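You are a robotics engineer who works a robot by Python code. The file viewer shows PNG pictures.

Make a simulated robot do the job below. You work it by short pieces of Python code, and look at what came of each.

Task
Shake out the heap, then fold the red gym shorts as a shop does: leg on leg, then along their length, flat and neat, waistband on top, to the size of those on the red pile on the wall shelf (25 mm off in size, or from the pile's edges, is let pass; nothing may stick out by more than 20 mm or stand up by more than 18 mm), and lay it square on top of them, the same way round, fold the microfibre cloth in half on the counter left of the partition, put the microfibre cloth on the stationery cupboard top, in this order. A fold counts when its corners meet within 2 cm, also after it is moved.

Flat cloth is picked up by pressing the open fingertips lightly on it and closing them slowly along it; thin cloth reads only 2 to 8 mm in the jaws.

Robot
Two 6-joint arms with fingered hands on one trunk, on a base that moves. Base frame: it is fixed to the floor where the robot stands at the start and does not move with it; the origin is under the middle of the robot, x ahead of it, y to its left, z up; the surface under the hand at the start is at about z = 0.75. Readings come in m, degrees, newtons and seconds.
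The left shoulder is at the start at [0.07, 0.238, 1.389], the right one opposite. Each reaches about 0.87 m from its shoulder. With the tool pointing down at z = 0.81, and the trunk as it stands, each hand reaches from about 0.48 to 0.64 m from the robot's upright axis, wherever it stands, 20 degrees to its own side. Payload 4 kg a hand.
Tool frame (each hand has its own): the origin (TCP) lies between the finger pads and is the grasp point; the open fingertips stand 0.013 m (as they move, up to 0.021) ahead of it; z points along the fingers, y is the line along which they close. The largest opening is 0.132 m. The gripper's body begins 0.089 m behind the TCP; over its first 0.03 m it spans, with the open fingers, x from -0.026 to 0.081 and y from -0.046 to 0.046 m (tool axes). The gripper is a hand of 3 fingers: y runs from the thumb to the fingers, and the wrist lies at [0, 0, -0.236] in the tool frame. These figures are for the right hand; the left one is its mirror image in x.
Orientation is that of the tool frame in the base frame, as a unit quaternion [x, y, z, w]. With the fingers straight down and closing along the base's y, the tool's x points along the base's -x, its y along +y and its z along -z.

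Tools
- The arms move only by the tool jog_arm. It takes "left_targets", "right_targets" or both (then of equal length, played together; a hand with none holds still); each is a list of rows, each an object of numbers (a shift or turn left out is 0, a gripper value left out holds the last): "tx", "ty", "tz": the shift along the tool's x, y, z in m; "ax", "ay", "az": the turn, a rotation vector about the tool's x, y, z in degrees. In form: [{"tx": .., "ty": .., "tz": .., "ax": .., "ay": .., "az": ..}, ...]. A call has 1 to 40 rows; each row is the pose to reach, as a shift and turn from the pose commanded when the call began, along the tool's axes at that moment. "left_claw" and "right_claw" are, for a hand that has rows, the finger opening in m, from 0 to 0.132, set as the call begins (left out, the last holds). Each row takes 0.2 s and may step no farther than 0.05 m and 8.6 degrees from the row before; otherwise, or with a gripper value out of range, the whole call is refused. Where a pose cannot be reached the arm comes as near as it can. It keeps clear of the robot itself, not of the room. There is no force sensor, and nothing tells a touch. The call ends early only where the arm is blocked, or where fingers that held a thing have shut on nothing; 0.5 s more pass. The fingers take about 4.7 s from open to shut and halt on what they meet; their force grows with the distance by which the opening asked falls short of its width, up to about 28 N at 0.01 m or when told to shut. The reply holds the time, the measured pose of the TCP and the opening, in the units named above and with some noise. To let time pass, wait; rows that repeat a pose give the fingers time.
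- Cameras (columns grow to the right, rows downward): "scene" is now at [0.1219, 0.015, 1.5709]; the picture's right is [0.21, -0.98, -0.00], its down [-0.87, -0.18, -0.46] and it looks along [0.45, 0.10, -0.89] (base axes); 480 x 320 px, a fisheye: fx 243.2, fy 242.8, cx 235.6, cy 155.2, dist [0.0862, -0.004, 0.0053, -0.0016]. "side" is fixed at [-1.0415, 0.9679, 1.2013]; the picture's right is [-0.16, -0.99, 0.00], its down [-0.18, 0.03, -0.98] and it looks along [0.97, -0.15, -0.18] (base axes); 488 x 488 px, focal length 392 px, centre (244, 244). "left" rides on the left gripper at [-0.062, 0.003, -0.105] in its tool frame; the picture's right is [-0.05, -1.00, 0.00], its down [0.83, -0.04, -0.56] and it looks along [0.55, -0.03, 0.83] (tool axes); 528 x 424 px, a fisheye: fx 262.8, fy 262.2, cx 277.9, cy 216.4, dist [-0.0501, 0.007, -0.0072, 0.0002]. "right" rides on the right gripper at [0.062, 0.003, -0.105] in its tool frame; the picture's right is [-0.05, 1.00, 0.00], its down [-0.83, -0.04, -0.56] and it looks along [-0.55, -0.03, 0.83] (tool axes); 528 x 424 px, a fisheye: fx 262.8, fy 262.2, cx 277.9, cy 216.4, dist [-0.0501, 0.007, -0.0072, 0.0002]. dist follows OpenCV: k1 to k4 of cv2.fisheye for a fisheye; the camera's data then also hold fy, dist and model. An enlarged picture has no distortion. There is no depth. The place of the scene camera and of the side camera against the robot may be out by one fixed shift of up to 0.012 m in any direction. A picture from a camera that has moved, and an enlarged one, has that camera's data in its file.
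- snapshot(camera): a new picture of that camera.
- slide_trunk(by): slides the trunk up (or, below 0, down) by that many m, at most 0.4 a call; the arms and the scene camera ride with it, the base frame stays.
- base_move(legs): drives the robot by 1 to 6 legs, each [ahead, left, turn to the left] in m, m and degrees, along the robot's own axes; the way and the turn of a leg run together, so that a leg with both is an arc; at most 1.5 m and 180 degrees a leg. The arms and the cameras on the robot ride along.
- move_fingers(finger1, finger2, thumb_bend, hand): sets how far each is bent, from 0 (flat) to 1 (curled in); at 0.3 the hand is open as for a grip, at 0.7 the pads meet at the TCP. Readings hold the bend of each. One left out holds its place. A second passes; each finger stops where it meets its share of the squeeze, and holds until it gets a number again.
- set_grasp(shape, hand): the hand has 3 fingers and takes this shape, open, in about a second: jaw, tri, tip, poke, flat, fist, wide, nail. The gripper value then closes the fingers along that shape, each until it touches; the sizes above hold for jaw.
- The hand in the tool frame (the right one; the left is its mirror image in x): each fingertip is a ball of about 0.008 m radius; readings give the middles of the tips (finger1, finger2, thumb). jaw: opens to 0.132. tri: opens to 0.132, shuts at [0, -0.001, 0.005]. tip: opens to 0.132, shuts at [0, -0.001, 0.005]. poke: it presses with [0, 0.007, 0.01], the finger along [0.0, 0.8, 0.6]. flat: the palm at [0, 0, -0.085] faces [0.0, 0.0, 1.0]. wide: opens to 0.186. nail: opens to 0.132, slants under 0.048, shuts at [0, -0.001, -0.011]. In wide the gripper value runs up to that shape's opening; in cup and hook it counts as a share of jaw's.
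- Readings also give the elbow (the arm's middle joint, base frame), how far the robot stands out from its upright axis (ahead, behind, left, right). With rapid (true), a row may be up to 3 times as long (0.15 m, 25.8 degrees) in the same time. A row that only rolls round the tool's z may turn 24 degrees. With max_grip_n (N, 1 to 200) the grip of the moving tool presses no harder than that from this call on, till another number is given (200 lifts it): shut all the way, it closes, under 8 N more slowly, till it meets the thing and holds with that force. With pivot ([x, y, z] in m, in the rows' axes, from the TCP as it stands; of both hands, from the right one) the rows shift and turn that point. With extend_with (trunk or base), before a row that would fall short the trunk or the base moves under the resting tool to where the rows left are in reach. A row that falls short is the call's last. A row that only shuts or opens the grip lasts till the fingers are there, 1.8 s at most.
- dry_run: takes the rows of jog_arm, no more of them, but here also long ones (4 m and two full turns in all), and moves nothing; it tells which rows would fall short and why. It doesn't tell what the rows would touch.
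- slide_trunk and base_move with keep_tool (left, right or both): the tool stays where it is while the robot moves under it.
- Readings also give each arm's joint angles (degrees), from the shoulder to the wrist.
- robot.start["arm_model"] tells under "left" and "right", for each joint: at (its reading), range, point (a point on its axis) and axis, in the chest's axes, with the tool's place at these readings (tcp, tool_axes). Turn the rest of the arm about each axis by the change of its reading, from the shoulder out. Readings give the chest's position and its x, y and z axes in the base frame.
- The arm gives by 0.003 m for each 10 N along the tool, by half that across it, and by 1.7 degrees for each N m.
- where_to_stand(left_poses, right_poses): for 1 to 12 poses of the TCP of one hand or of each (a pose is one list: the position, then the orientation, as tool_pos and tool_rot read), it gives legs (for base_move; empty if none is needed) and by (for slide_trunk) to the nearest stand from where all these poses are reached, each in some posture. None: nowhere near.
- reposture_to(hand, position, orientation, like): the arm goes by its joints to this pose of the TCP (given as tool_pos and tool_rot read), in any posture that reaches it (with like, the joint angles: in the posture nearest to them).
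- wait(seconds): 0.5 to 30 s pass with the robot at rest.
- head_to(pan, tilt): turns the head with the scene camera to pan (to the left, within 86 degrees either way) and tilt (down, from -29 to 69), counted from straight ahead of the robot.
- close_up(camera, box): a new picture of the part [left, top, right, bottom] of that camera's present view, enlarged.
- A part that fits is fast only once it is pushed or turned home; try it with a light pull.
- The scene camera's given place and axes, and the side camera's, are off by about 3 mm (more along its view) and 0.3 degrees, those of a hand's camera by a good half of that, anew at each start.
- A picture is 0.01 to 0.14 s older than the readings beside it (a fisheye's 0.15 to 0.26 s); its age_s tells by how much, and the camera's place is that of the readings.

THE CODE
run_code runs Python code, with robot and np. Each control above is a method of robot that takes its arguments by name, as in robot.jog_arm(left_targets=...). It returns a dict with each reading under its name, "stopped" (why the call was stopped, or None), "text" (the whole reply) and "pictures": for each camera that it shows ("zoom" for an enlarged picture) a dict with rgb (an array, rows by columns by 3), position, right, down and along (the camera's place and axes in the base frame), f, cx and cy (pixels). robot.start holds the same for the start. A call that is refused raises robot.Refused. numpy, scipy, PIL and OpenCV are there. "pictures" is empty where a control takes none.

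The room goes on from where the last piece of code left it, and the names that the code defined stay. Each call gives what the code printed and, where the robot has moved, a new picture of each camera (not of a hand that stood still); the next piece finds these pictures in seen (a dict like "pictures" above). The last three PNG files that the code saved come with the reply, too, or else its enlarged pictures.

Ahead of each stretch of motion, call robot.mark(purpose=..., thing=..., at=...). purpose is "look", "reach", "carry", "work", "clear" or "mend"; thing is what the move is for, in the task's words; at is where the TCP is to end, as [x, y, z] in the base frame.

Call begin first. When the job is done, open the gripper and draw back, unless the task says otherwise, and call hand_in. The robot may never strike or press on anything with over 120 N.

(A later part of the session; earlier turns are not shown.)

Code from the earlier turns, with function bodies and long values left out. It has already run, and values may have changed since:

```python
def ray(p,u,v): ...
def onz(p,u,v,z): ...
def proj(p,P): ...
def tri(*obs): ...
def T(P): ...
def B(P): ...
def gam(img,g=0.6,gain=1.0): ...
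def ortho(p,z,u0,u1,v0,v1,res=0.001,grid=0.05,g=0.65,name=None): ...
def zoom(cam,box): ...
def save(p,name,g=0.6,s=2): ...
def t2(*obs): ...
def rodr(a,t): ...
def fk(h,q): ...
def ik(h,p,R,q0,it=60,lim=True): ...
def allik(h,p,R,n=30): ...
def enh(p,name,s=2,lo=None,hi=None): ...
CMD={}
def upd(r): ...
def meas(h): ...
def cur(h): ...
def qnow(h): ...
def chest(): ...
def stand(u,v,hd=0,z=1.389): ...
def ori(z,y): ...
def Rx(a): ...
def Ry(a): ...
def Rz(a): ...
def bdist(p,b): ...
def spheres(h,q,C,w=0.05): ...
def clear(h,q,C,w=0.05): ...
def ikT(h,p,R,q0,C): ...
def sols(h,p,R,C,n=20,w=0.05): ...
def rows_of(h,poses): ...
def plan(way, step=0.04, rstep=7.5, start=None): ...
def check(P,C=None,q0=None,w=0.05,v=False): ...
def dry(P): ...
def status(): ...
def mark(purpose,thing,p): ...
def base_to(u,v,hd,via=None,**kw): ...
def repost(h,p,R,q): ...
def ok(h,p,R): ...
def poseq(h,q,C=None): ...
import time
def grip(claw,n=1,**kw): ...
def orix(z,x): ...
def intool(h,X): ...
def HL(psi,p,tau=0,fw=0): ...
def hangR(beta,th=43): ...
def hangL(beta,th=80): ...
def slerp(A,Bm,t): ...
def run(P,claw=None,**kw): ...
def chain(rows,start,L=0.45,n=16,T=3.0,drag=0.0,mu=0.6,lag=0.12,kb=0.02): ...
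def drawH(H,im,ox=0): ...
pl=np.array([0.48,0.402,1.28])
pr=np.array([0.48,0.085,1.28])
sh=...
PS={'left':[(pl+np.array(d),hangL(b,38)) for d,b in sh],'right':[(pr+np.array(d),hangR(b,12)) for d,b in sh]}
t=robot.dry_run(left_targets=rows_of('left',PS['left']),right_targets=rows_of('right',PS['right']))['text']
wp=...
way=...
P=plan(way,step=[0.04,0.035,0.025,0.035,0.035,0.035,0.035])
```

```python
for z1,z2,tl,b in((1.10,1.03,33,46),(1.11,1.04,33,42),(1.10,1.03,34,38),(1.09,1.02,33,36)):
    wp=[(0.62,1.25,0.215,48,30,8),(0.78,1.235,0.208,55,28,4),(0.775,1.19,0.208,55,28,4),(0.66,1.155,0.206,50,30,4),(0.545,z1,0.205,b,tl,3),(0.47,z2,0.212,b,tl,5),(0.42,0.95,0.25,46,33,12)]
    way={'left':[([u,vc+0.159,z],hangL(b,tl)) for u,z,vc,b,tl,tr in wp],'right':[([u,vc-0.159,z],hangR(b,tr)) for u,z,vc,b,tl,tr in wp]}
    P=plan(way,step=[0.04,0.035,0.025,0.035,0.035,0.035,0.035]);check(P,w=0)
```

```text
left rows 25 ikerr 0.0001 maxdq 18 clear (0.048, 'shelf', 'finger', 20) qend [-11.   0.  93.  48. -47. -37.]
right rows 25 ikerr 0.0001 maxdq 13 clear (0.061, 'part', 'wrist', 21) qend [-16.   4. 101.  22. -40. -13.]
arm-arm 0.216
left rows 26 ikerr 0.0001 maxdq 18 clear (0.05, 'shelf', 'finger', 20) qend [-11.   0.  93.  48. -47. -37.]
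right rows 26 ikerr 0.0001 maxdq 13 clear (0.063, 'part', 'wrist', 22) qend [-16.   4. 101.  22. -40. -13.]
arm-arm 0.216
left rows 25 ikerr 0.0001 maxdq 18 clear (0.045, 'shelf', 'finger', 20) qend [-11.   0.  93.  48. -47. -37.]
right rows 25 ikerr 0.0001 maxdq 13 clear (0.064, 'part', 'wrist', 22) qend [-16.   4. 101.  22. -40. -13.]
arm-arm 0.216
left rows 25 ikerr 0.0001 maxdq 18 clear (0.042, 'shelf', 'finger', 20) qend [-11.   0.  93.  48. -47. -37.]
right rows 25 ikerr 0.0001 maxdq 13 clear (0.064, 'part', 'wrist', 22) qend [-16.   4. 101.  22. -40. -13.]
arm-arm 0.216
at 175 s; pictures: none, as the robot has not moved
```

```python
t=robot.dry_run(left_targets=rows_of('left',P['left']),right_targets=rows_of('right',P['right']))['text'];print(t[:200])
if t.startswith('every'):
    mark('work','red gym shorts',P['left'][-1][0])
    run(P);status()
    enh(zoom('scene',[150,130,360,290]),'a.png')
```

```text
every row is in reach
left fingertips at the last pose, as now bent (base frame): [[0.506, 0.278, 0.954], [0.522, 0.293, 0.945], [0.509, 0.288, 0.947]]
right fingertips at the last pose, as now bent (
left p [0.419  0.4097 0.9508] z [ 0.61 -0.54 -0.58] y [0.69 0.   0.72] w 0.0 q [-11.3   0.2  93.   48.2 -46.8 -36.9] ('err', array([-0.001 ,  0.0007,  0.0008]))
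right p [0.4187 0.0908 0.9516] z [ 0.71  0.2  -0.68] y [0.69 0.   0.72] w 0.0 q [-16.2   3.8 101.5  21.3 -40.4 -13.2] ('err', array([-0.0013, -0.0002,  0.0016]))
chest [-0.069  0.299  1.483] hd -0.1 t 180.5
at 181 s; pictures: scene, right, left, side, a.png
```

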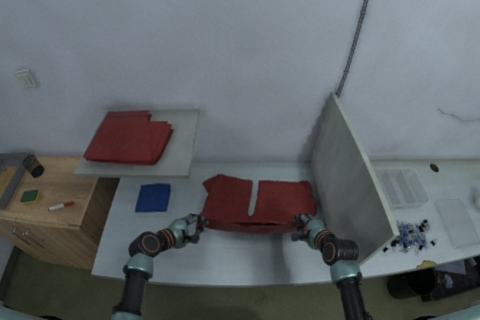

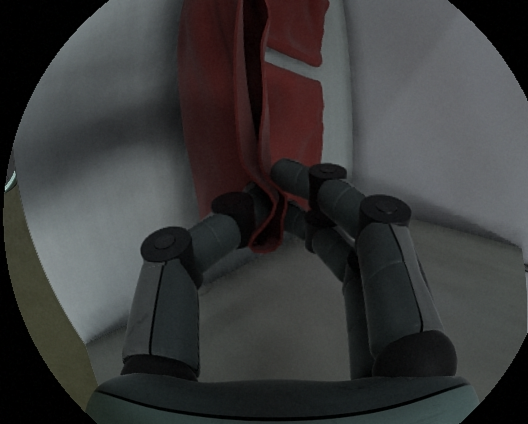

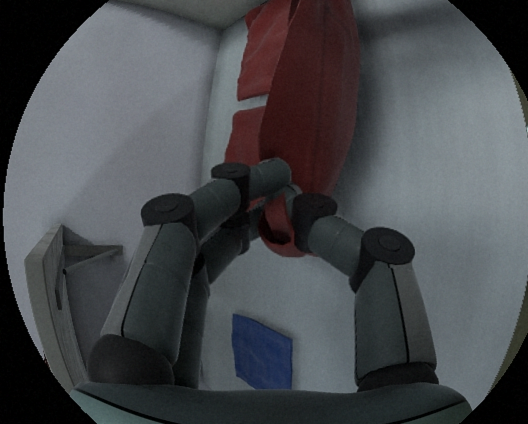

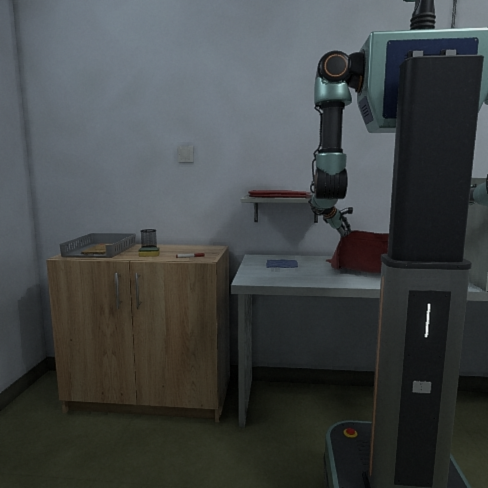

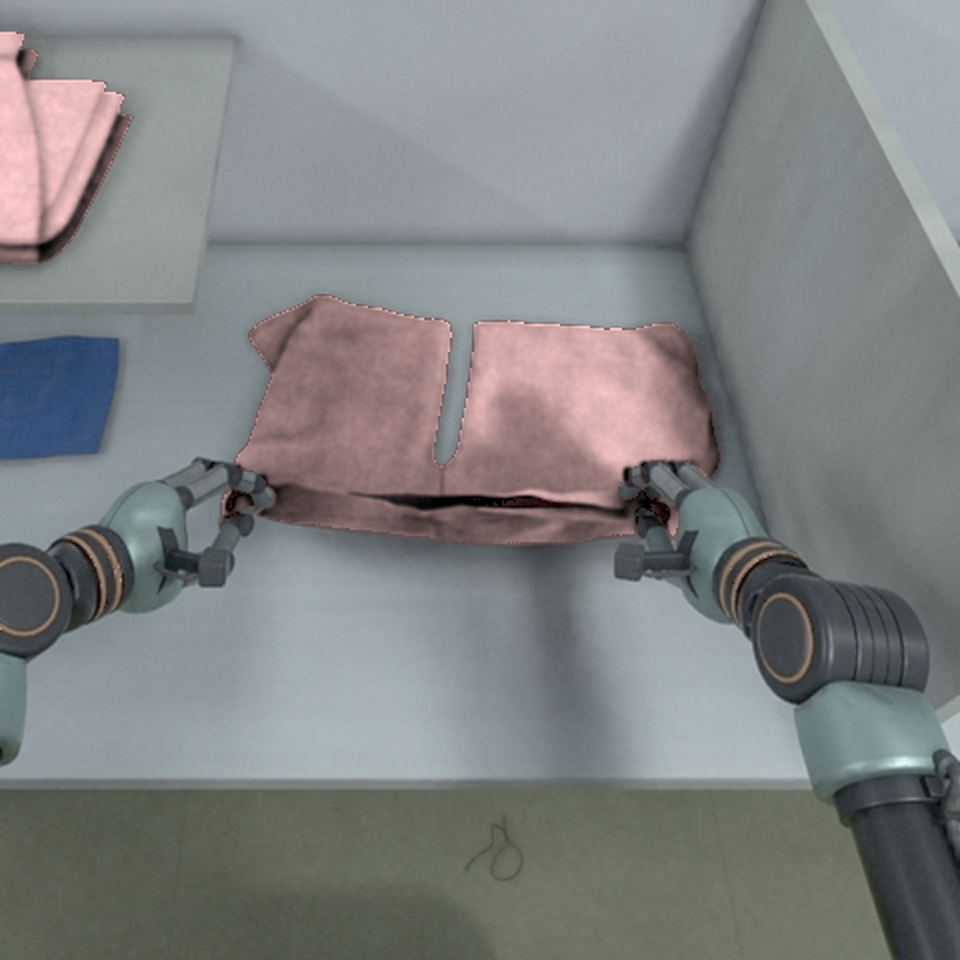

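```python
status()
G0=zoom('scene',[180,160,340,250])
ortho(G0,0.757,0.35,0.88,-0.12,0.62,res=0.0008,name='a.png',g=0.5)
enh(zoom('scene',[190,165,260,235]),'b.png');enh(zoom('scene',[262,165,332,235]),'c.png')
```

```text
left p [0.419  0.4097 0.9508] z [ 0.61 -0.54 -0.58] y [0.69 0.   0.72] w 0.0 q [-11.3   0.2  93.   48.2 -46.8 -36.9] ('err', array([-0.001 ,  0.0007,  0.0008]))
right p [0.4187 0.0908 0.9516] z [ 0.71  0.2  -0.68] y [0.69 0.   0.72] w 0.0 q [-16.2   3.8 101.5  21.3 -40.4 -13.2] ('err', array([-0.0013, -0.0002,  0.0016]))
chest [-0.069  0.299  1.483] hd -0.1 t 180.5
at 182 s; pictures: a.png, b.png, c.png
```

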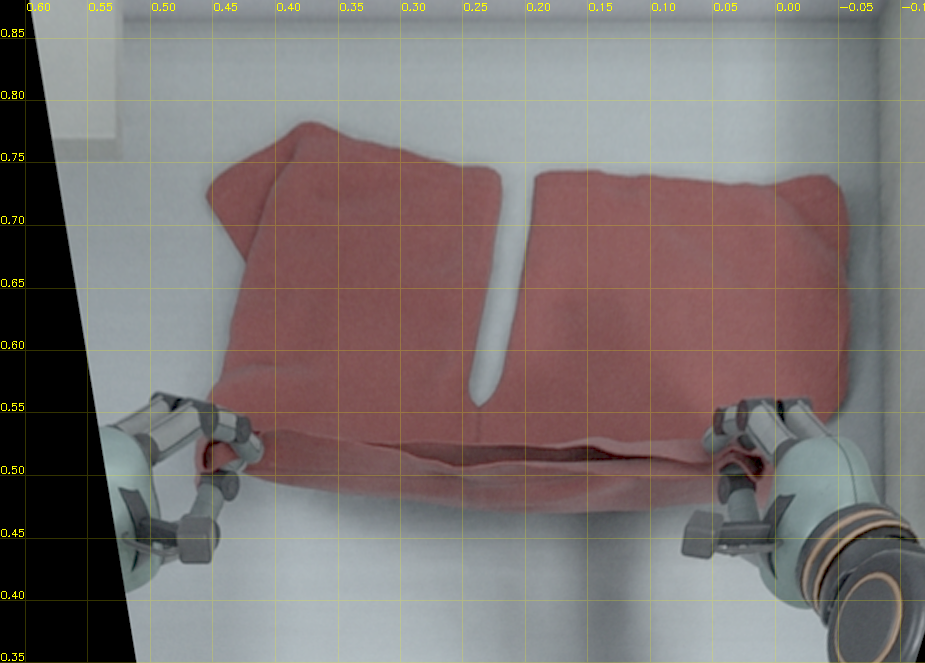

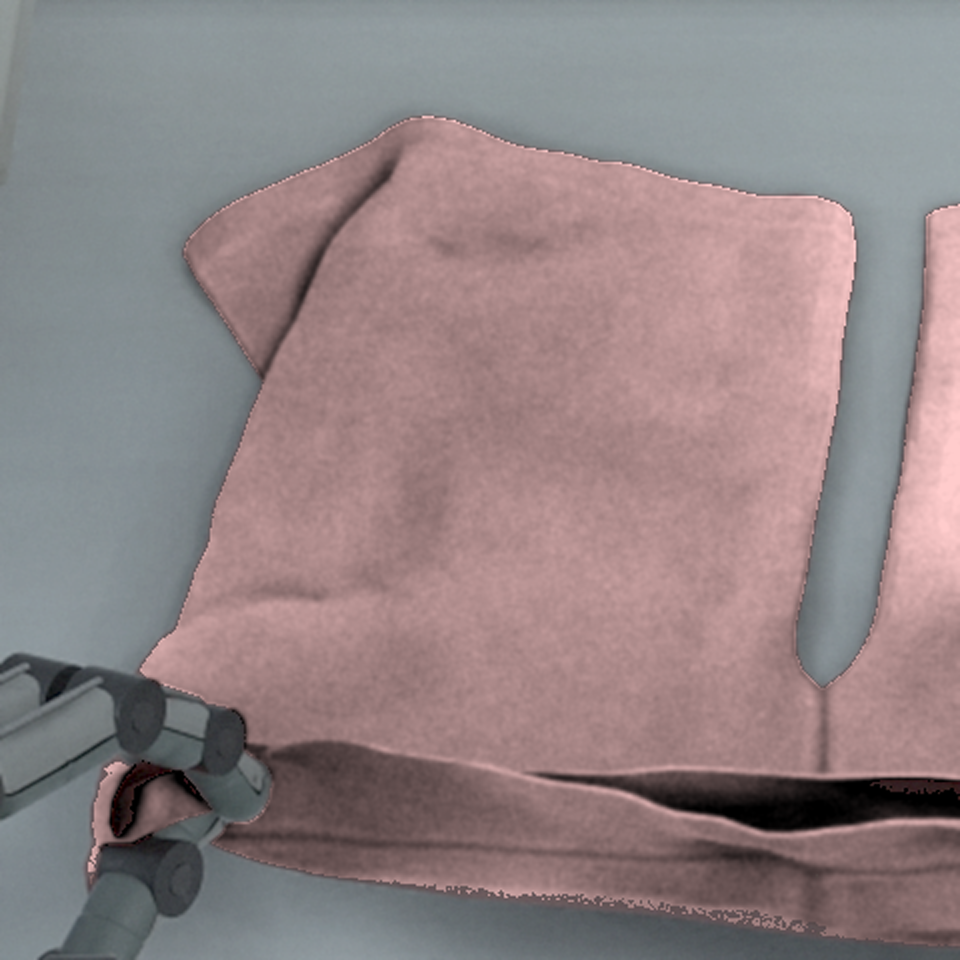

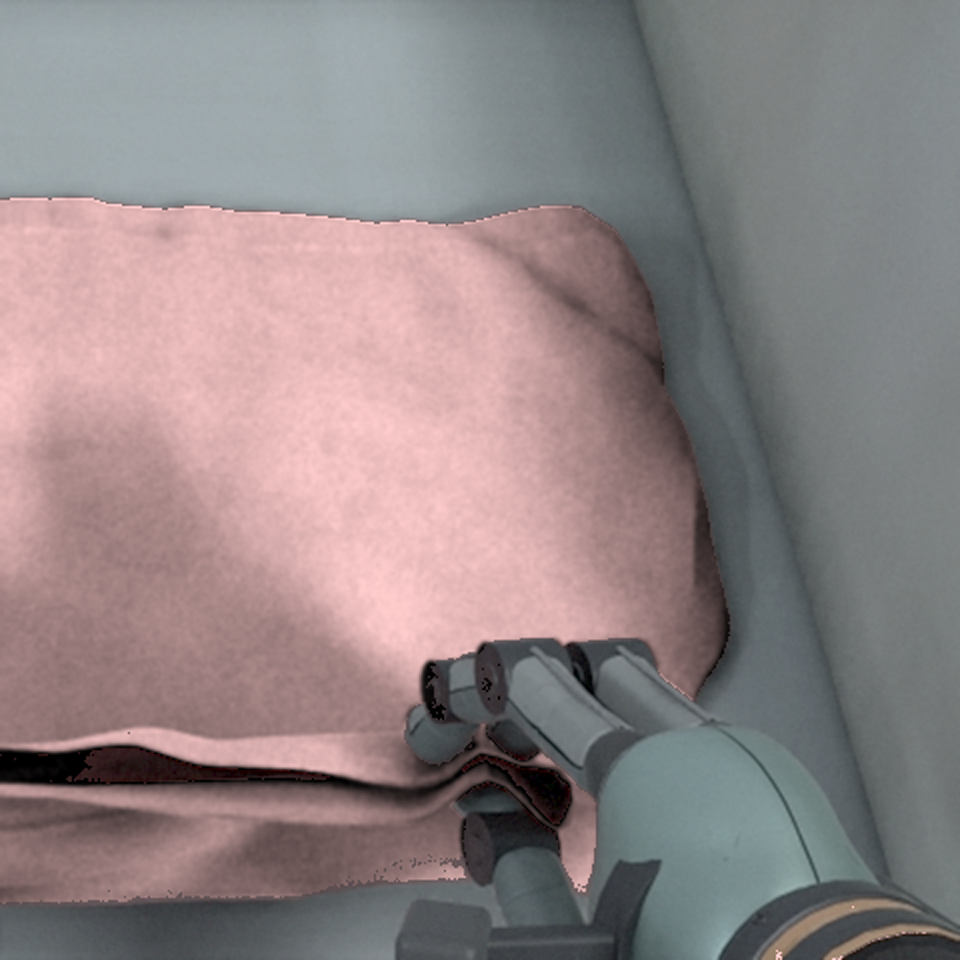

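```python
mark('work','red gym shorts',[0.27,0.46,0.79])
upd(robot.slide_trunk(by=-0.08));CMD.clear()
base_to(-0.18,0.36,0);status()
G0=zoom('scene',[160,140,340,270])
ortho(G0,0.757,0.2,0.88,-0.12,0.66,res=0.0008,name='a.png',g=0.5)
```

```text
left p [0.3093 0.471  0.8709] z [ 0.61 -0.53 -0.58] y [0.69 0.01 0.72] w 0.0 q [-11.2   0.1  93.1  47.7 -46.9 -36.7] 
right p [0.3116 0.1518 0.8715] z [ 0.7   0.21 -0.68] y [0.69 0.01 0.72] w 0.0 q [-16.1   3.9 101.4  21.6 -40.4 -13.2] 
chest [-0.178  0.356  1.404] hd 0.4 t 185.0
at 185 s; pictures: scene, right, left, side, a.png
```

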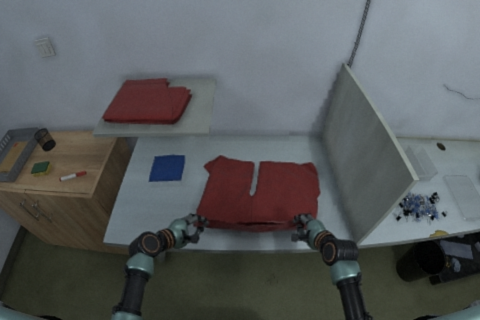

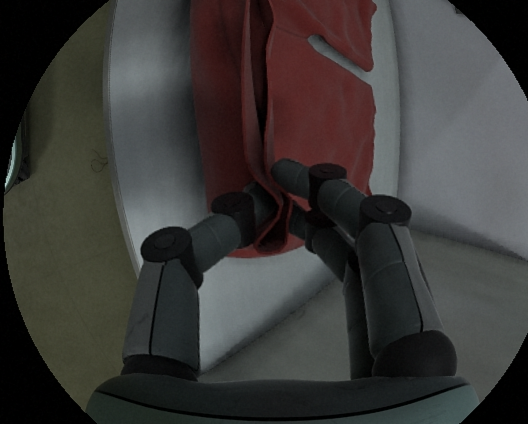

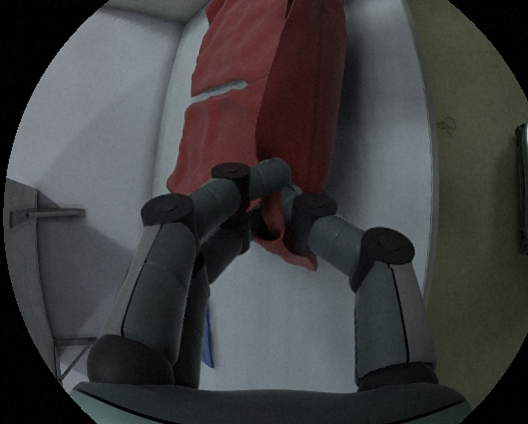

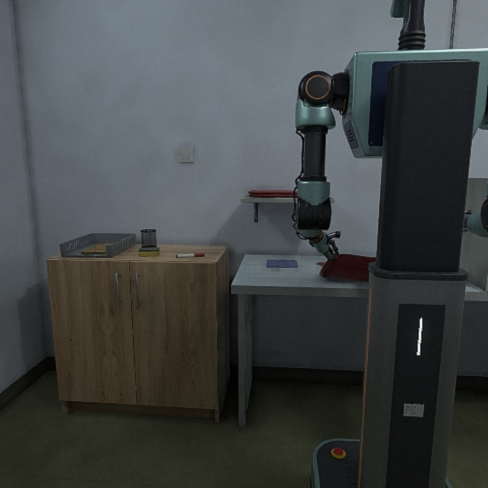

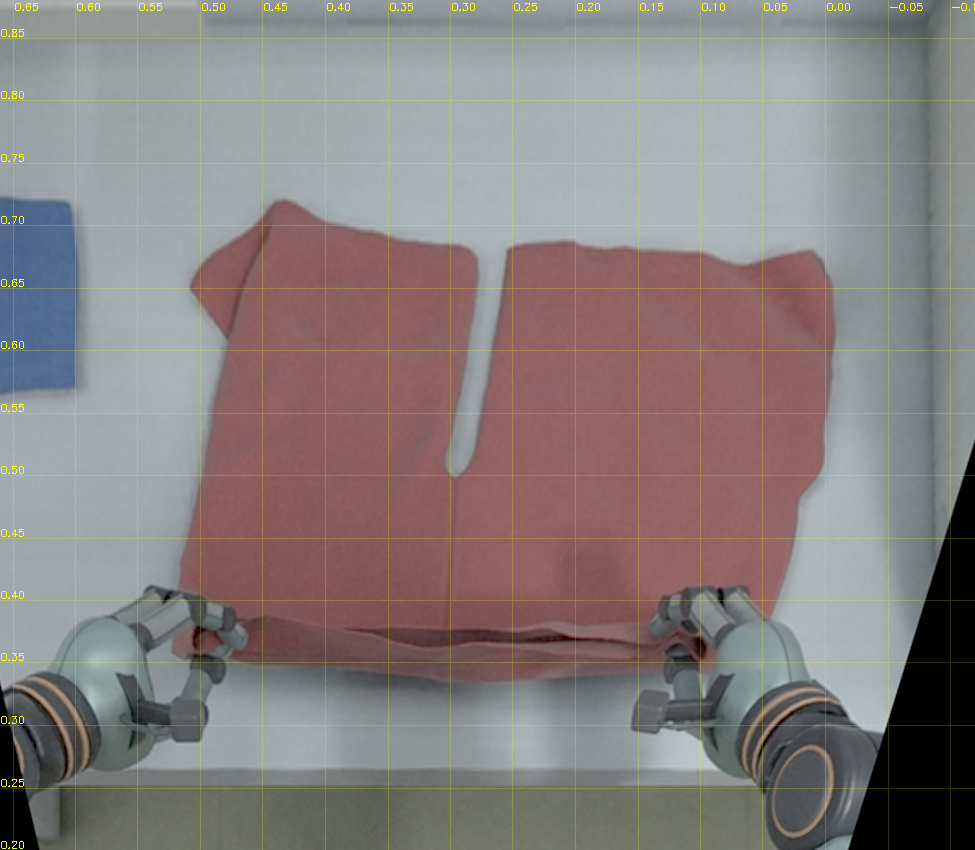

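```python
wp=[(0.275,0.82,0.308,52,36,15),(0.246,0.776,0.305,58,42,20)]
way={'left':[([u-0.004,vc+0.159,z],hangL(b,tl)) for u,z,vc,b,tl,tr in wp],'right':[([u+0.002,vc-0.159,z],hangR(b,tr)) for u,z,vc,b,tl,tr in wp]}
P=plan(way,step=[0.025,0.02]);check(P,w=0)
t=robot.dry_run(left_targets=rows_of('left',P['left']),right_targets=rows_of('right',P['right']))['text'];print(t[:400])
if t.startswith('every'):
    run(P);status()
    G0=zoom('scene',[160,140,340,270])
    ortho(G0,0.757,0.15,0.8,-0.12,0.66,res=0.0008,name='a.png',g=0.5)
```

```text
left rows 6 ikerr 0.0000 maxdq 11 clear (0.085, 'counter', 'palm', 5) qend [-10.   3.  63.  98. -44. -98.]
right rows 6 ikerr 0.0002 maxdq 21 clear (0.102, 'counter', 'palm', 5) qend [-19.   7.  75. 102. -22. -95.]
arm-arm 0.247
every row is in reach
left fingertips at the last pose, as now bent (base frame): [[0.345, 0.377, 0.78], [0.365, 0.389, 0.773], [0.351, 0.386, 0.773]]
right fingertips at the last pose, as now bent (base frame): [[0.285, 0.091, 0.779], [0.286, 0.068, 0.774], [0.278, 0.081, 0.767]]
left p [0.2421 0.4641 0.7767] z [ 0.63 -0.67 -0.39] y [ 0.53 -0.    0.85] w 0.0 q [-10.8   3.   63.7  98.2 -43.7 -97.8] ('err', array([0.0001, 0.0001, 0.0007]))
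right p [0.2482 0.1455 0.7758] z [ 0.8   0.34 -0.5 ] y [ 0.53 -0.    0.85] w 0.0 q [-19.7   7.4  75.8 101.7 -21.4 -94.4] ('err', array([ 0.0002, -0.0005, -0.0002]))
chest [-0.178  0.356  1.404] hd 0.4 t 186.8
at 187 s; pictures: scene, right, left, side, a.png
```

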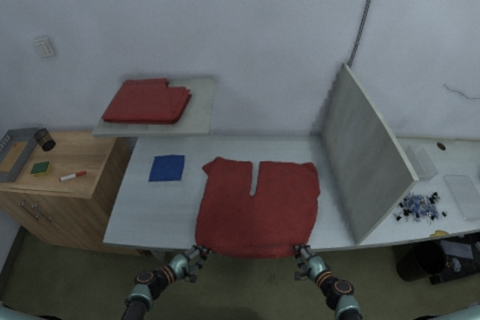

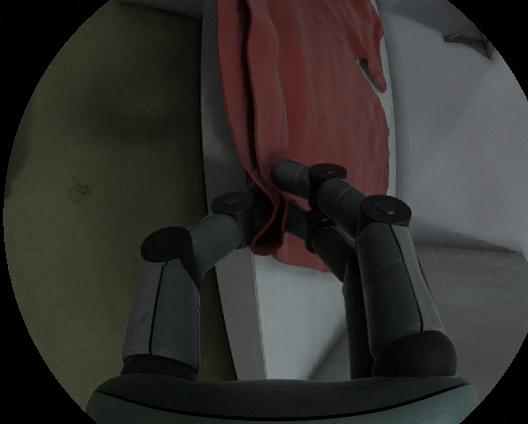

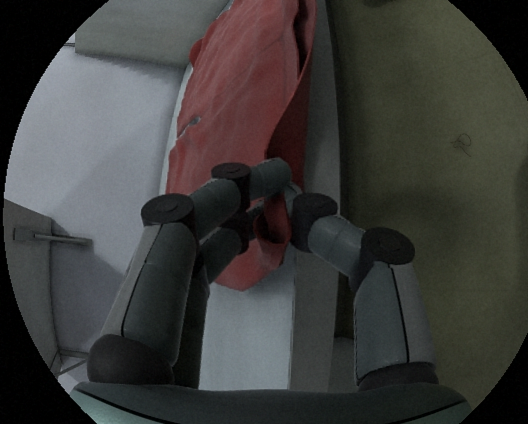

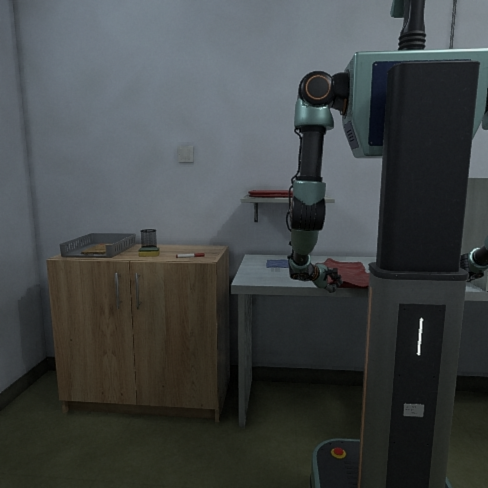

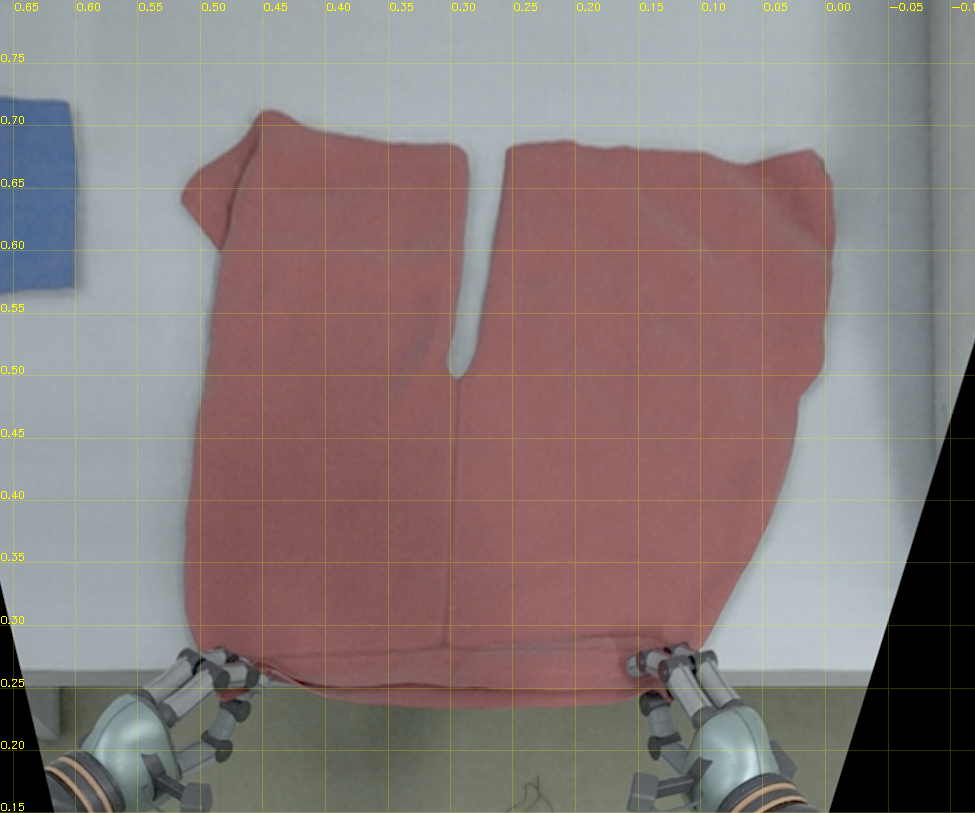

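```python
H1=zoom('left',[165,15,235,85]);save(H1,'a.png',g=0.45)
H2=zoom('scene',[280,150,335,215]);enh(H2,'b.png')
H3=zoom('side',[310,240,375,300]);save(H3,'c.png',g=0.45)
```

```text
at 187 s; pictures: a.png, b.png, c.png
```

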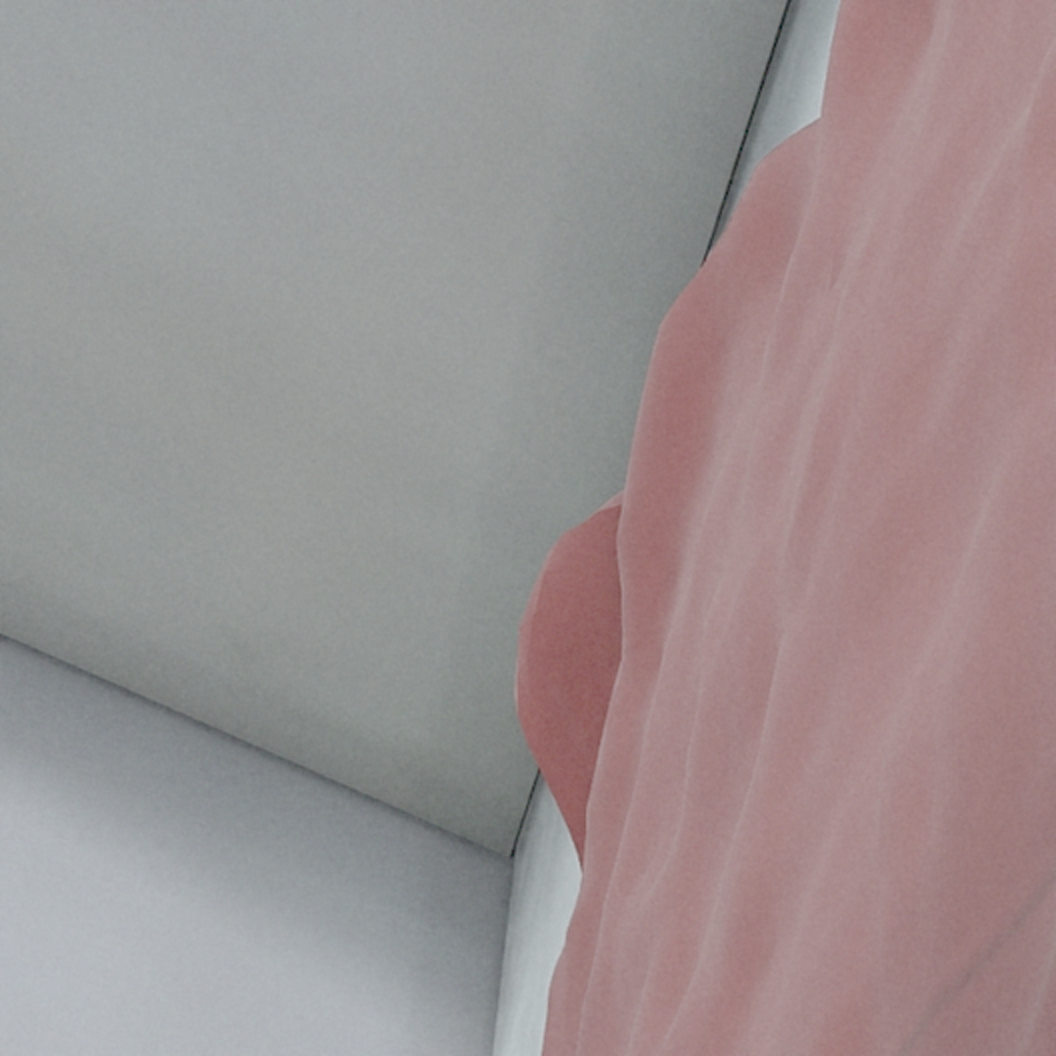

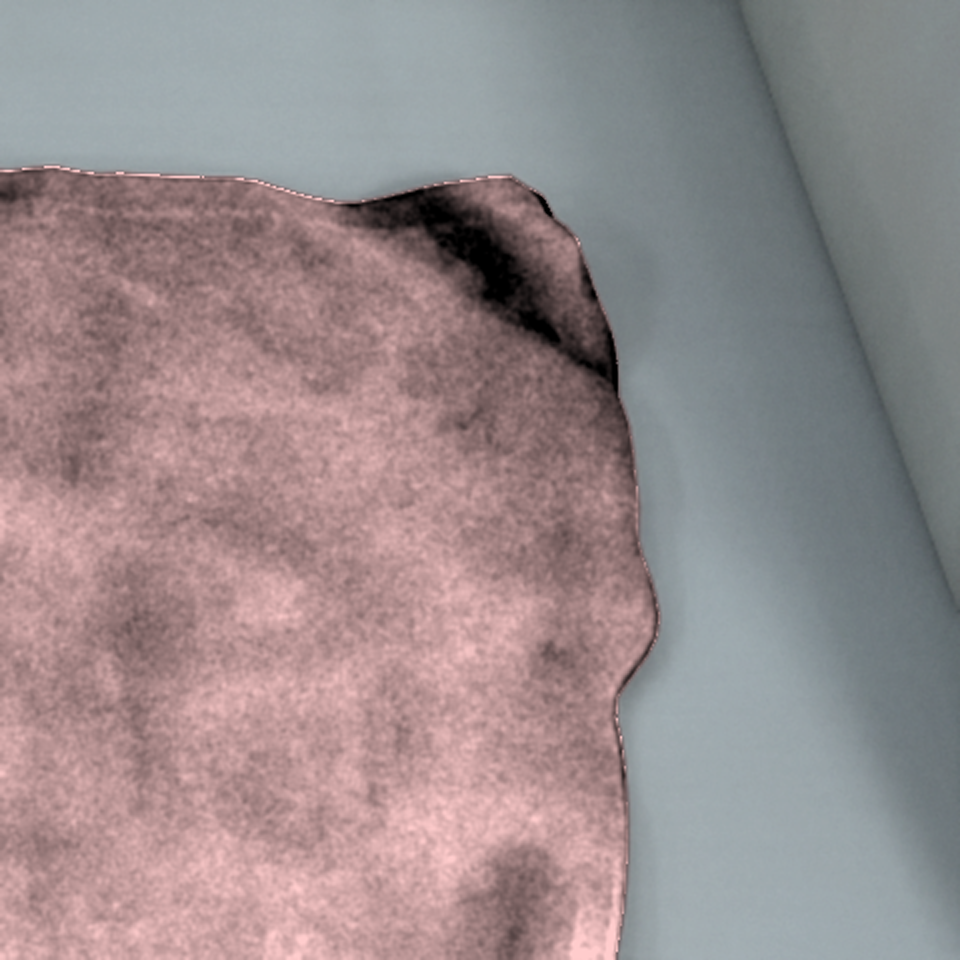

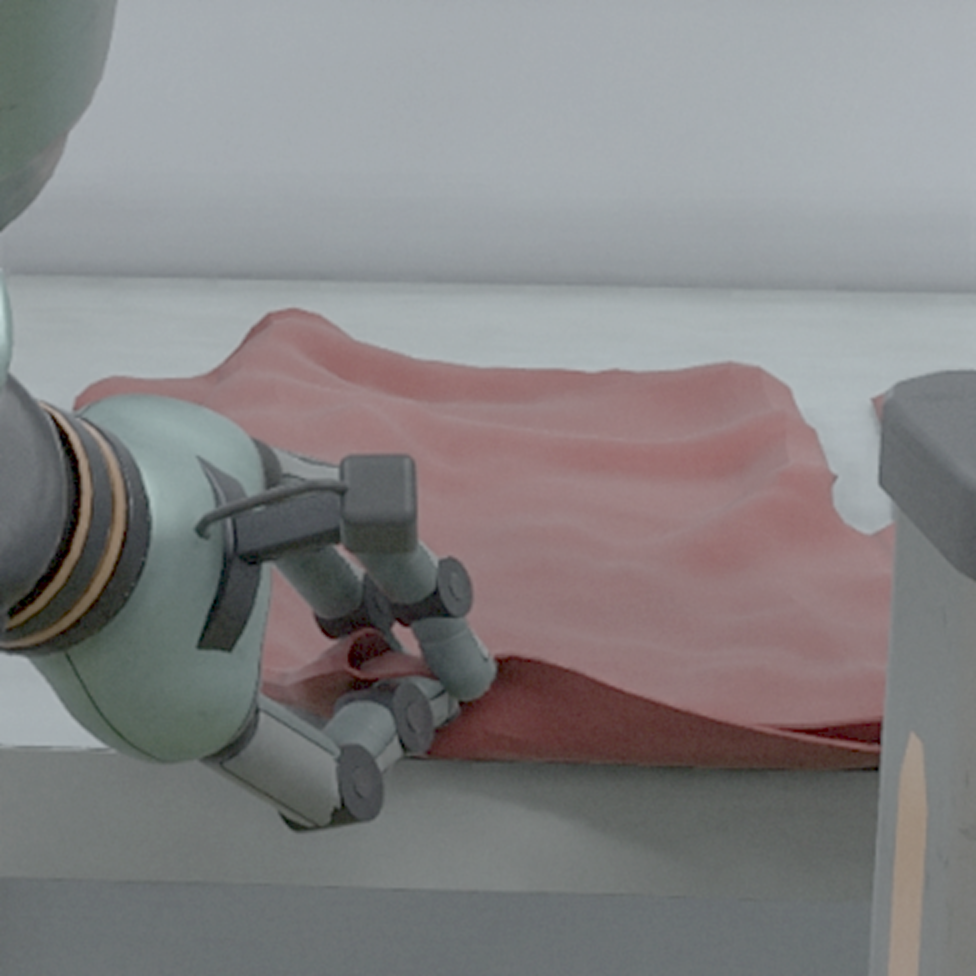

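```python
def down(yaw=0,fw=0,lat=0):
    # fingers down; y (thumb to fingers) along +u turned by yaw; fw leans the tips away, lat leans them to the left
    return Rx(lat)@Ry(-fw)@Rz(yaw)@ori([0,0,-1],[1,0,0])
def fwd(pitch=25,yaw=0,roll=0):
    return Rz(yaw)@Ry(pitch)@ori([1,0,0],[0,0,1])@Rz(roll)
def foldpose(s,F0=(0.655,0.545),F1=(0.66,0.02),N0=(0.25,0.465),N1=(0.25,0.145),hf=0.15,hn=0.10,fy=90):
    a=(1-np.cos(np.pi*s))/2;b=np.sin(np.pi*s)
    F=np.array([F0[0]+(F1[0]-F0[0])*a,F0[1]+(F1[1]-F0[1])*a,0.765+0.015*a+hf*b*min(1,0.35+1.6*s)])
    N=np.array([N0[0]+(N1[0]-N0[0])*a,N0[1]+(N1[1]-N0[1])*a,0.76+0.015*a+hn*b])
    return (F,down(fy,22,-12*a-3)),(N,fwd(25,20*(1-s)-5*s,165*s))
def feas(C,s,seeds=None,**kw):
    (F,RF),(N,RN)=foldpose(s,**kw)
    ql,el=ikT('left',F,RF,[20,0,70,0,-70,60],C);qr,er=ikT('right',N,RN,[-20,10,80,90,-50,-80+165*s],C)
    if el>1e-3 or er>1e-3:return None
    return min(clear('left',ql,C,0.03),clear('right',qr,C,0.03)),ql,qr
t0=time.time();res={0:[],1:[]}
for s,vs in((0,np.arange(0.5,0.76,0.05)),(1,np.arange(0.15,0.41,0.05))):
  for z in(1.25,1.33):
    for hd in(-10,-20,-30,-40):
      for u in(-0.12,-0.04,0.04):
        for v in vs:
            f=feas(stand(u,v,hd,z),s)
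            if f:res[s].append((f[0],round(u,2),round(v,2),hd,z,np.round(f[1]),np.round(f[2])))
for s in res:
    print(s,len(res[s]))
    for r_ in sorted(res[s],key=lambda r:-r[0][0])[:14]:print(r_)
print(time.time()-t0)
```

```text
0 11
((0.021, 'shelf', 'wrist'), -0.04, np.float64(0.7), -30, 1.25, array([ 37.,  -6.,  53., -15., -70., 126.]), array([-31.,  -4., 108.,  65., -49., -86.]))
((0.021, 'shelf', 'wrist'), 0.04, np.float64(0.65), -30, 1.25, array([ 17.,  -8.,  84., -17., -80., 121.]), array([-46.,  -5., 114.,  72., -47., -98.]))
((0.021, 'shelf', 'wrist'), -0.04, np.float64(0.75), -40, 1.25, array([ 34.,   0.,  57., -12., -73., 132.]), array([-19.,  -4., 100.,  62., -60., -86.]))
((0.021, 'shelf', 'wrist'), 0.04, np.float64(0.7), -40, 1.25, array([ 15.,  -1.,  86., -13., -83., 130.]), array([-35.,  -2., 110.,  68., -57., -92.]))
((0.021, 'shelf', 'wrist'), 0.04, np.float64(0.75), -40, 1.25, array([ 21.,  -6.,  77., -18., -80., 132.]), array([-30.,   7., 107.,  74., -56., -89.]))
((0.021, 'shelf', 'wrist'), 0.04, np.float64(0.65), -30, 1.33, array([ 17.,  -7.,  68., -17., -66., 126.]), array([ -38.,   -3.,   94.,   85.,  -44., -114.]))
((0.021, 'shelf', 'wrist'), 0.04, np.float64(0.65), -40, 1.33, array([  9.,   4.,  79.,  -8., -70., 132.]), array([ -33.,   -8.,   92.,   73.,  -53., -111.]))
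((0.021, 'shelf', 'wrist'), 0.04, np.float64(0.7), -40, 1.33, array([ 16.,  -1.,  71., -14., -69., 134.]), array([ -29.,   -1.,   90.,   77.,  -53., -107.]))
((0.021, 'shelf', 'wrist'), 0.04, np.float64(0.75), -40, 1.33, array([ 23.,  -5.,  61., -19., -66., 137.]), array([ -24.,    5.,   87.,   82.,  -54., -105.]))
((0.009, 'shelf', 'fore'), -0.04, np.float64(0.75), -40, 1.33, array([ 40.,   0.,  33., -14., -55., 137.]), array([ -14.,   -3.,   80.,   72.,  -54., -102.]))
((0.002, 'shelf', 'fore'), -0.04, np.float64(0.7), -30, 1.33, array([ 46.,  -5.,  21., -18., -49., 133.]), array([ -25.,   -2.,   88.,   78.,  -45., -103.]))
1 0
4.28971266746521
at 187 s; pictures: none, as the robot has not moved
```

```python
def foldpose(s,F0=(0.655,0.545),F1=(0.66,0.02),N0=(0.25,0.465),N1=(0.25,0.145),hf=0.15,hn=0.10,fy=-90,y0=20,y1=10):
    a=(1-np.cos(np.pi*s))/2;b=np.sin(np.pi*s)
    F=np.array([F0[0]+(F1[0]-F0[0])*a,F0[1]+(F1[1]-F0[1])*a,0.765+0.015*a+hf*b*min(1,0.2+1.7*s)])
    N=np.array([N0[0]+(N1[0]-N0[0])*a,N0[1]+(N1[1]-N0[1])*a,0.76+0.015*a+hn*b])
    return (F,down(fy,30,-8-4*a)),(N,fwd(25,y0*(1-s)+y1*s,165*s))
def feas(C,s,**kw):
    (F,RF),(N,RN)=foldpose(s,**kw)
    ql,el=ikT('left',F,RF,[20,0,70,0,-70,-50],C);qr,er=ikT('right',N,RN,[-20,10,80,90,-50,-80+165*s],C)
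    if el>1e-3 or er>1e-3:return None
    return min(clear('left',ql,C,0.03),clear('right',qr,C,0.03)),ql,qr
res={0:[],1:[]}
for s,vs in((0,np.arange(0.5,0.76,0.05)),(1,np.arange(0.15,0.46,0.05))):
  for z in(1.25,1.33):
    for hd in(-20,-30,-40,-50):
      for u in(-0.12,-0.04,0.04,0.10):
        for v in vs:
            f=feas(stand(u,v,hd,z),s)
            if f:res[s].append((f[0],round(u,2),round(float(v),2),hd,z,np.round(f[1]),np.round(f[2])))
for s in res:
    print(s,len(res[s]))
    for r_ in sorted(res[s],key=lambda r:-r[0][0])[:22]:print(r_)
```

```text
0 24
((0.037, 'shelf', 'wrist'), -0.04, 0.7, -30, 1.25, array([ 29.,  -7.,  63., -17., -63., -52.]), array([-31.,  -4., 108.,  65., -49., -86.]))
((0.037, 'shelf', 'wrist'), -0.04, 0.75, -40, 1.25, array([ 27.,  -0.,  67., -15., -66., -45.]), array([-19.,  -4., 100.,  62., -60., -86.]))
((0.037, 'shelf', 'wrist'), 0.04, 0.7, -40, 1.25, array([  9.,  -2.,  92., -16., -73., -47.]), array([-35.,  -2., 110.,  68., -57., -92.]))
((0.037, 'shelf', 'wrist'), 0.04, 0.75, -40, 1.25, array([ 15.,  -8.,  83., -22., -71., -45.]), array([-30.,   7., 107.,  74., -56., -89.]))
((0.037, 'shelf', 'wrist'), 0.1, 0.65, -40, 1.25, array([ -5.,  -3., 107., -17., -74., -48.]), array([ -48.,   -2.,  114.,   74.,  -55., -102.]))
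((0.037, 'shelf', 'wrist'), 0.04, 0.75, -50, 1.25, array([  8.,   5.,  93., -13., -76., -37.]), array([-22.,  -3., 102.,  64., -68., -91.]))
((0.037, 'shelf', 'wrist'), 0.1, 0.65, -50, 1.25, array([-13.,  13., 114.,  -8., -77., -32.]), array([ -42.,   -8.,  112.,   64.,  -67., -102.]))
((0.037, 'shelf', 'wrist'), 0.1, 0.7, -50, 1.25, array([ -6.,   4., 108., -15., -78., -37.]), array([-35.,  -0., 110.,  69., -66., -96.]))
((0.037, 'shelf', 'wrist'), 0.1, 0.75, -50, 1.25, array([  1.,  -3., 101., -21., -77., -38.]), array([-29.,   7., 106.,  74., -65., -93.]))
((0.037, 'shelf', 'wrist'), -0.04, 0.7, -30, 1.33, array([ 33.,  -6.,  41., -20., -46., -46.]), array([ -25.,   -2.,   88.,   78.,  -45., -103.]))
((0.037, 'shelf', 'wrist'), 0.04, 0.65, -30, 1.33, array([ 11.,  -7.,  74., -18., -56., -52.]), array([ -38.,   -3.,   94.,   85.,  -44., -114.]))
((0.037, 'shelf', 'wrist'), 0.1, 0.6, -30, 1.33, array([ -4.,  -7.,  91., -17., -58., -55.]), array([ -48.,   -6.,   96.,   91.,  -45., -126.]))
((0.037, 'shelf', 'wrist'), -0.04, 0.75, -40, 1.33, array([ 30.,  -0.,  46., -18., -50., -40.]), array([ -14.,   -3.,   80.,   72.,  -54., -102.]))
((0.037, 'shelf', 'wrist'), 0.04, 0.65, -40, 1.33, array([  3.,   3.,  84., -12., -60., -44.]), array([ -33.,   -8.,   92.,   73.,  -53., -111.]))
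((0.037, 'shelf', 'wrist'), 0.04, 0.7, -40, 1.33, array([  9.,  -2.,  76., -18., -59., -42.]), array([ -29.,   -1.,   90.,   77.,  -53., -107.]))
((0.037, 'shelf', 'wrist'), 0.04, 0.75, -40, 1.33, array([ 16.,  -6.,  67., -24., -57., -39.]), array([ -24.,    5.,   87.,   82.,  -54., -105.]))
((0.037, 'shelf', 'wrist'), 0.1, 0.6, -40, 1.33, array([-11.,   4.,  98., -11., -60., -43.]), array([ -44.,   -8.,   95.,   79.,  -53., -121.]))
((0.037, 'shelf', 'wrist'), 0.1, 0.65, -40, 1.33, array([ -5.,  -3.,  93., -18., -61., -44.]), array([ -40.,   -1.,   95.,   82.,  -52., -116.]))
((0.037, 'shelf', 'wrist'), 0.1, 0.7, -40, 1.33, array([  1.,  -8.,  86., -24., -60., -43.]), array([ -35.,    5.,   93.,   87.,  -52., -112.]))
((0.037, 'shelf', 'wrist'), 0.04, 0.7, -50, 1.33, array([  1.,  10.,  85., -10., -62., -33.]), array([ -23.,   -7.,   86.,   67.,  -62., -108.]))
((0.037, 'shelf', 'wrist'), 0.04, 0.75, -50, 1.33, array([  8.,   4.,  78., -16., -62., -33.]), array([ -17.,   -2.,   83.,   71.,  -63., -105.]))
((0.037, 'shelf', 'wrist'), 0.1, 0.65, -50, 1.33, array([-13.,   9., 100., -12., -63., -31.]), array([ -34.,   -6.,   93.,   71.,  -61., -114.]))
1 1
((0.056, 'part', 'finger'), 0.04, 0.4, -50, 1.33, array([ 39.,  -7.,  34., -30., -49., -18.]), array([-27.,  -8.,  92.,  68., -54.,  61.]))
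at 187 s; pictures: none, as the robot has not moved
```

```python
mark('clear','red gym shorts',[0.19,0.50,0.81])
grip({'left':0.035,'right':0.035})
pl,Rl=cur('left');pr,Rr=cur('right')
RRd=down(0,22,8)
way={'left':[(pl+[-0.045,0.025,0.003],Rl),([0.17,0.56,0.86],down(-20,40,-10)),([0.20,0.60,0.90],down(-45,35,-8))],
     'right':[(pr+[-0.05,-0.012,0.003],Rr),([0.22,0.13,0.86],down(0,45,8)),([0.42,0.08,0.88],RRd)]}
P=plan(way,step=[0.025,0.04,0.045]);check(P,w=0.04)
t=robot.dry_run(left_targets=rows_of('left',P['left']),right_targets=rows_of('right',P['right']))['text'];print(t[:400])
print(sols('right',[0.65,0.02,0.765],RRd,stand(0.02,0.33,0,1.404)))
```

```text
left rows 14 ikerr 0.0002 maxdq 18 clear (0.099, 'counter', 'palm', 0) qend [-31.  10. 122.  13. -55. -39.]
right rows 14 ikerr 0.0002 maxdq 25 clear (0.078, 'part', 'wrist', 13) qend [ 18.  10.  75.  18. -71.  -2.]
arm-arm 0.291
every row is in reach
left fingertips at the last pose, as now bent (base frame): [[0.348, 0.502, 0.906], [0.366, 0.516, 0.913], [0.335, 0.55, 0.884]]
right fingertips at the last pose, as now bent (base frame): [[0.455, -0.023, 0.887], [0.448, -0.046, 0.883], [0.405, -0.02, 0.866]]
[]
at 189 s; pictures: scene, right, left, side
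```

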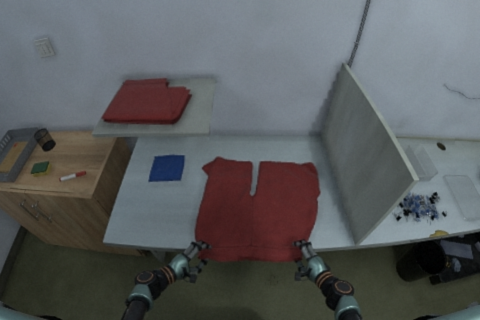

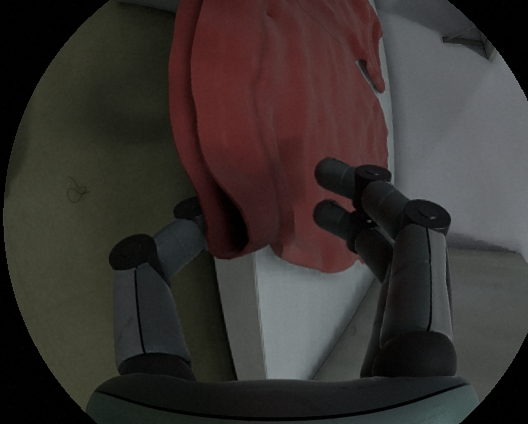

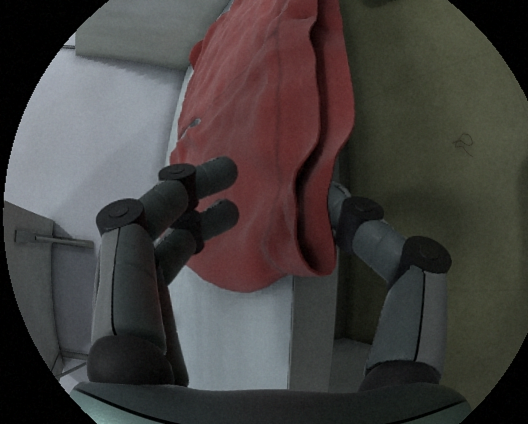

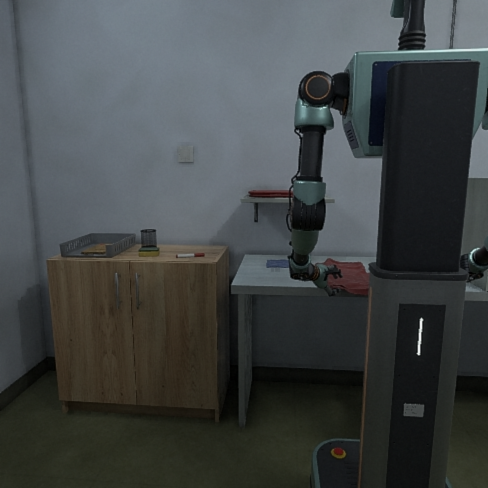

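```python
RRd=down(0,25,-6)
way={'left':[(pl+[-0.045,0.025,0.0],Rl),([0.17,0.56,0.87],down(-20,40,-10)),([0.19,0.60,0.95],down(-45,35,-8))],
     'right':[(pr+[-0.05,-0.012,0.0],Rr),([0.22,0.13,0.87],down(0,45,4)),([0.42,0.07,0.95],RRd)]}
P=plan(way,step=[0.025,0.04,0.045]);q=check(P,w=0.04)
Cn=stand(0.03,0.33,0,1.32)
print([clear(h,q[h],Cn,0.05) for h in q],sols('right',[0.65,0.02,0.765],RRd,Cn))
mark('reach','red gym shorts',[0.63,0.04,0.87])
run(P,claw={'left':0.05,'right':0.05})
upd(robot.slide_trunk(by=-0.08));CMD.clear()
base_to(0.03,0.335,0);status()
upd(robot.head_to(pan=0,tilt=58))
J1=zoom('right',[130,40,400,310]);save(J1,'a.png',g=0.45)
G0=robot.snapshot(camera='scene')['pictures']['scene']
ortho(G0,0.757,0.15,0.8,-0.12,0.66,res=0.0008,name='b.png',g=0.5)
```

```text
left rows 14 ikerr 0.0002 maxdq 18 clear (0.098, 'counter', 'palm', 0) qend [-33.  14. 132.  13. -62. -34.]
right rows 14 ikerr 0.0001 maxdq 28 clear (0.116, 'counter', 'palm', 0) qend [ 16.   5.  90.  -1. -81.  -1.]
arm-arm 0.289
[(0.163, 'counter', 'cam'), (0.09, 'part', 'wrist')] [(array([ 21.,   6.,  64.,   0., -60.,  -2.]), (0.07, 'part', 'wrist'))]
left p [0.4058 0.5675 0.8701] z [ 0.57 -0.12 -0.81] y [ 0.57 -0.65  0.5 ] w 0.0505 q [-33.6  13.8 132.4  13.2 -62.  -33.9] 
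right p [0.6288 0.0351 0.8695] z [ 0.42 -0.1  -0.9 ] y [0.91 0.04 0.42] w 0.0498 q [ 15.9   4.9  90.2  -1.  -81.   -1.5] 
chest [0.033 0.329 1.324] hd -0.3 t 196.9
at 198 s; pictures: scene, right, left, side, a.png, b.png
```

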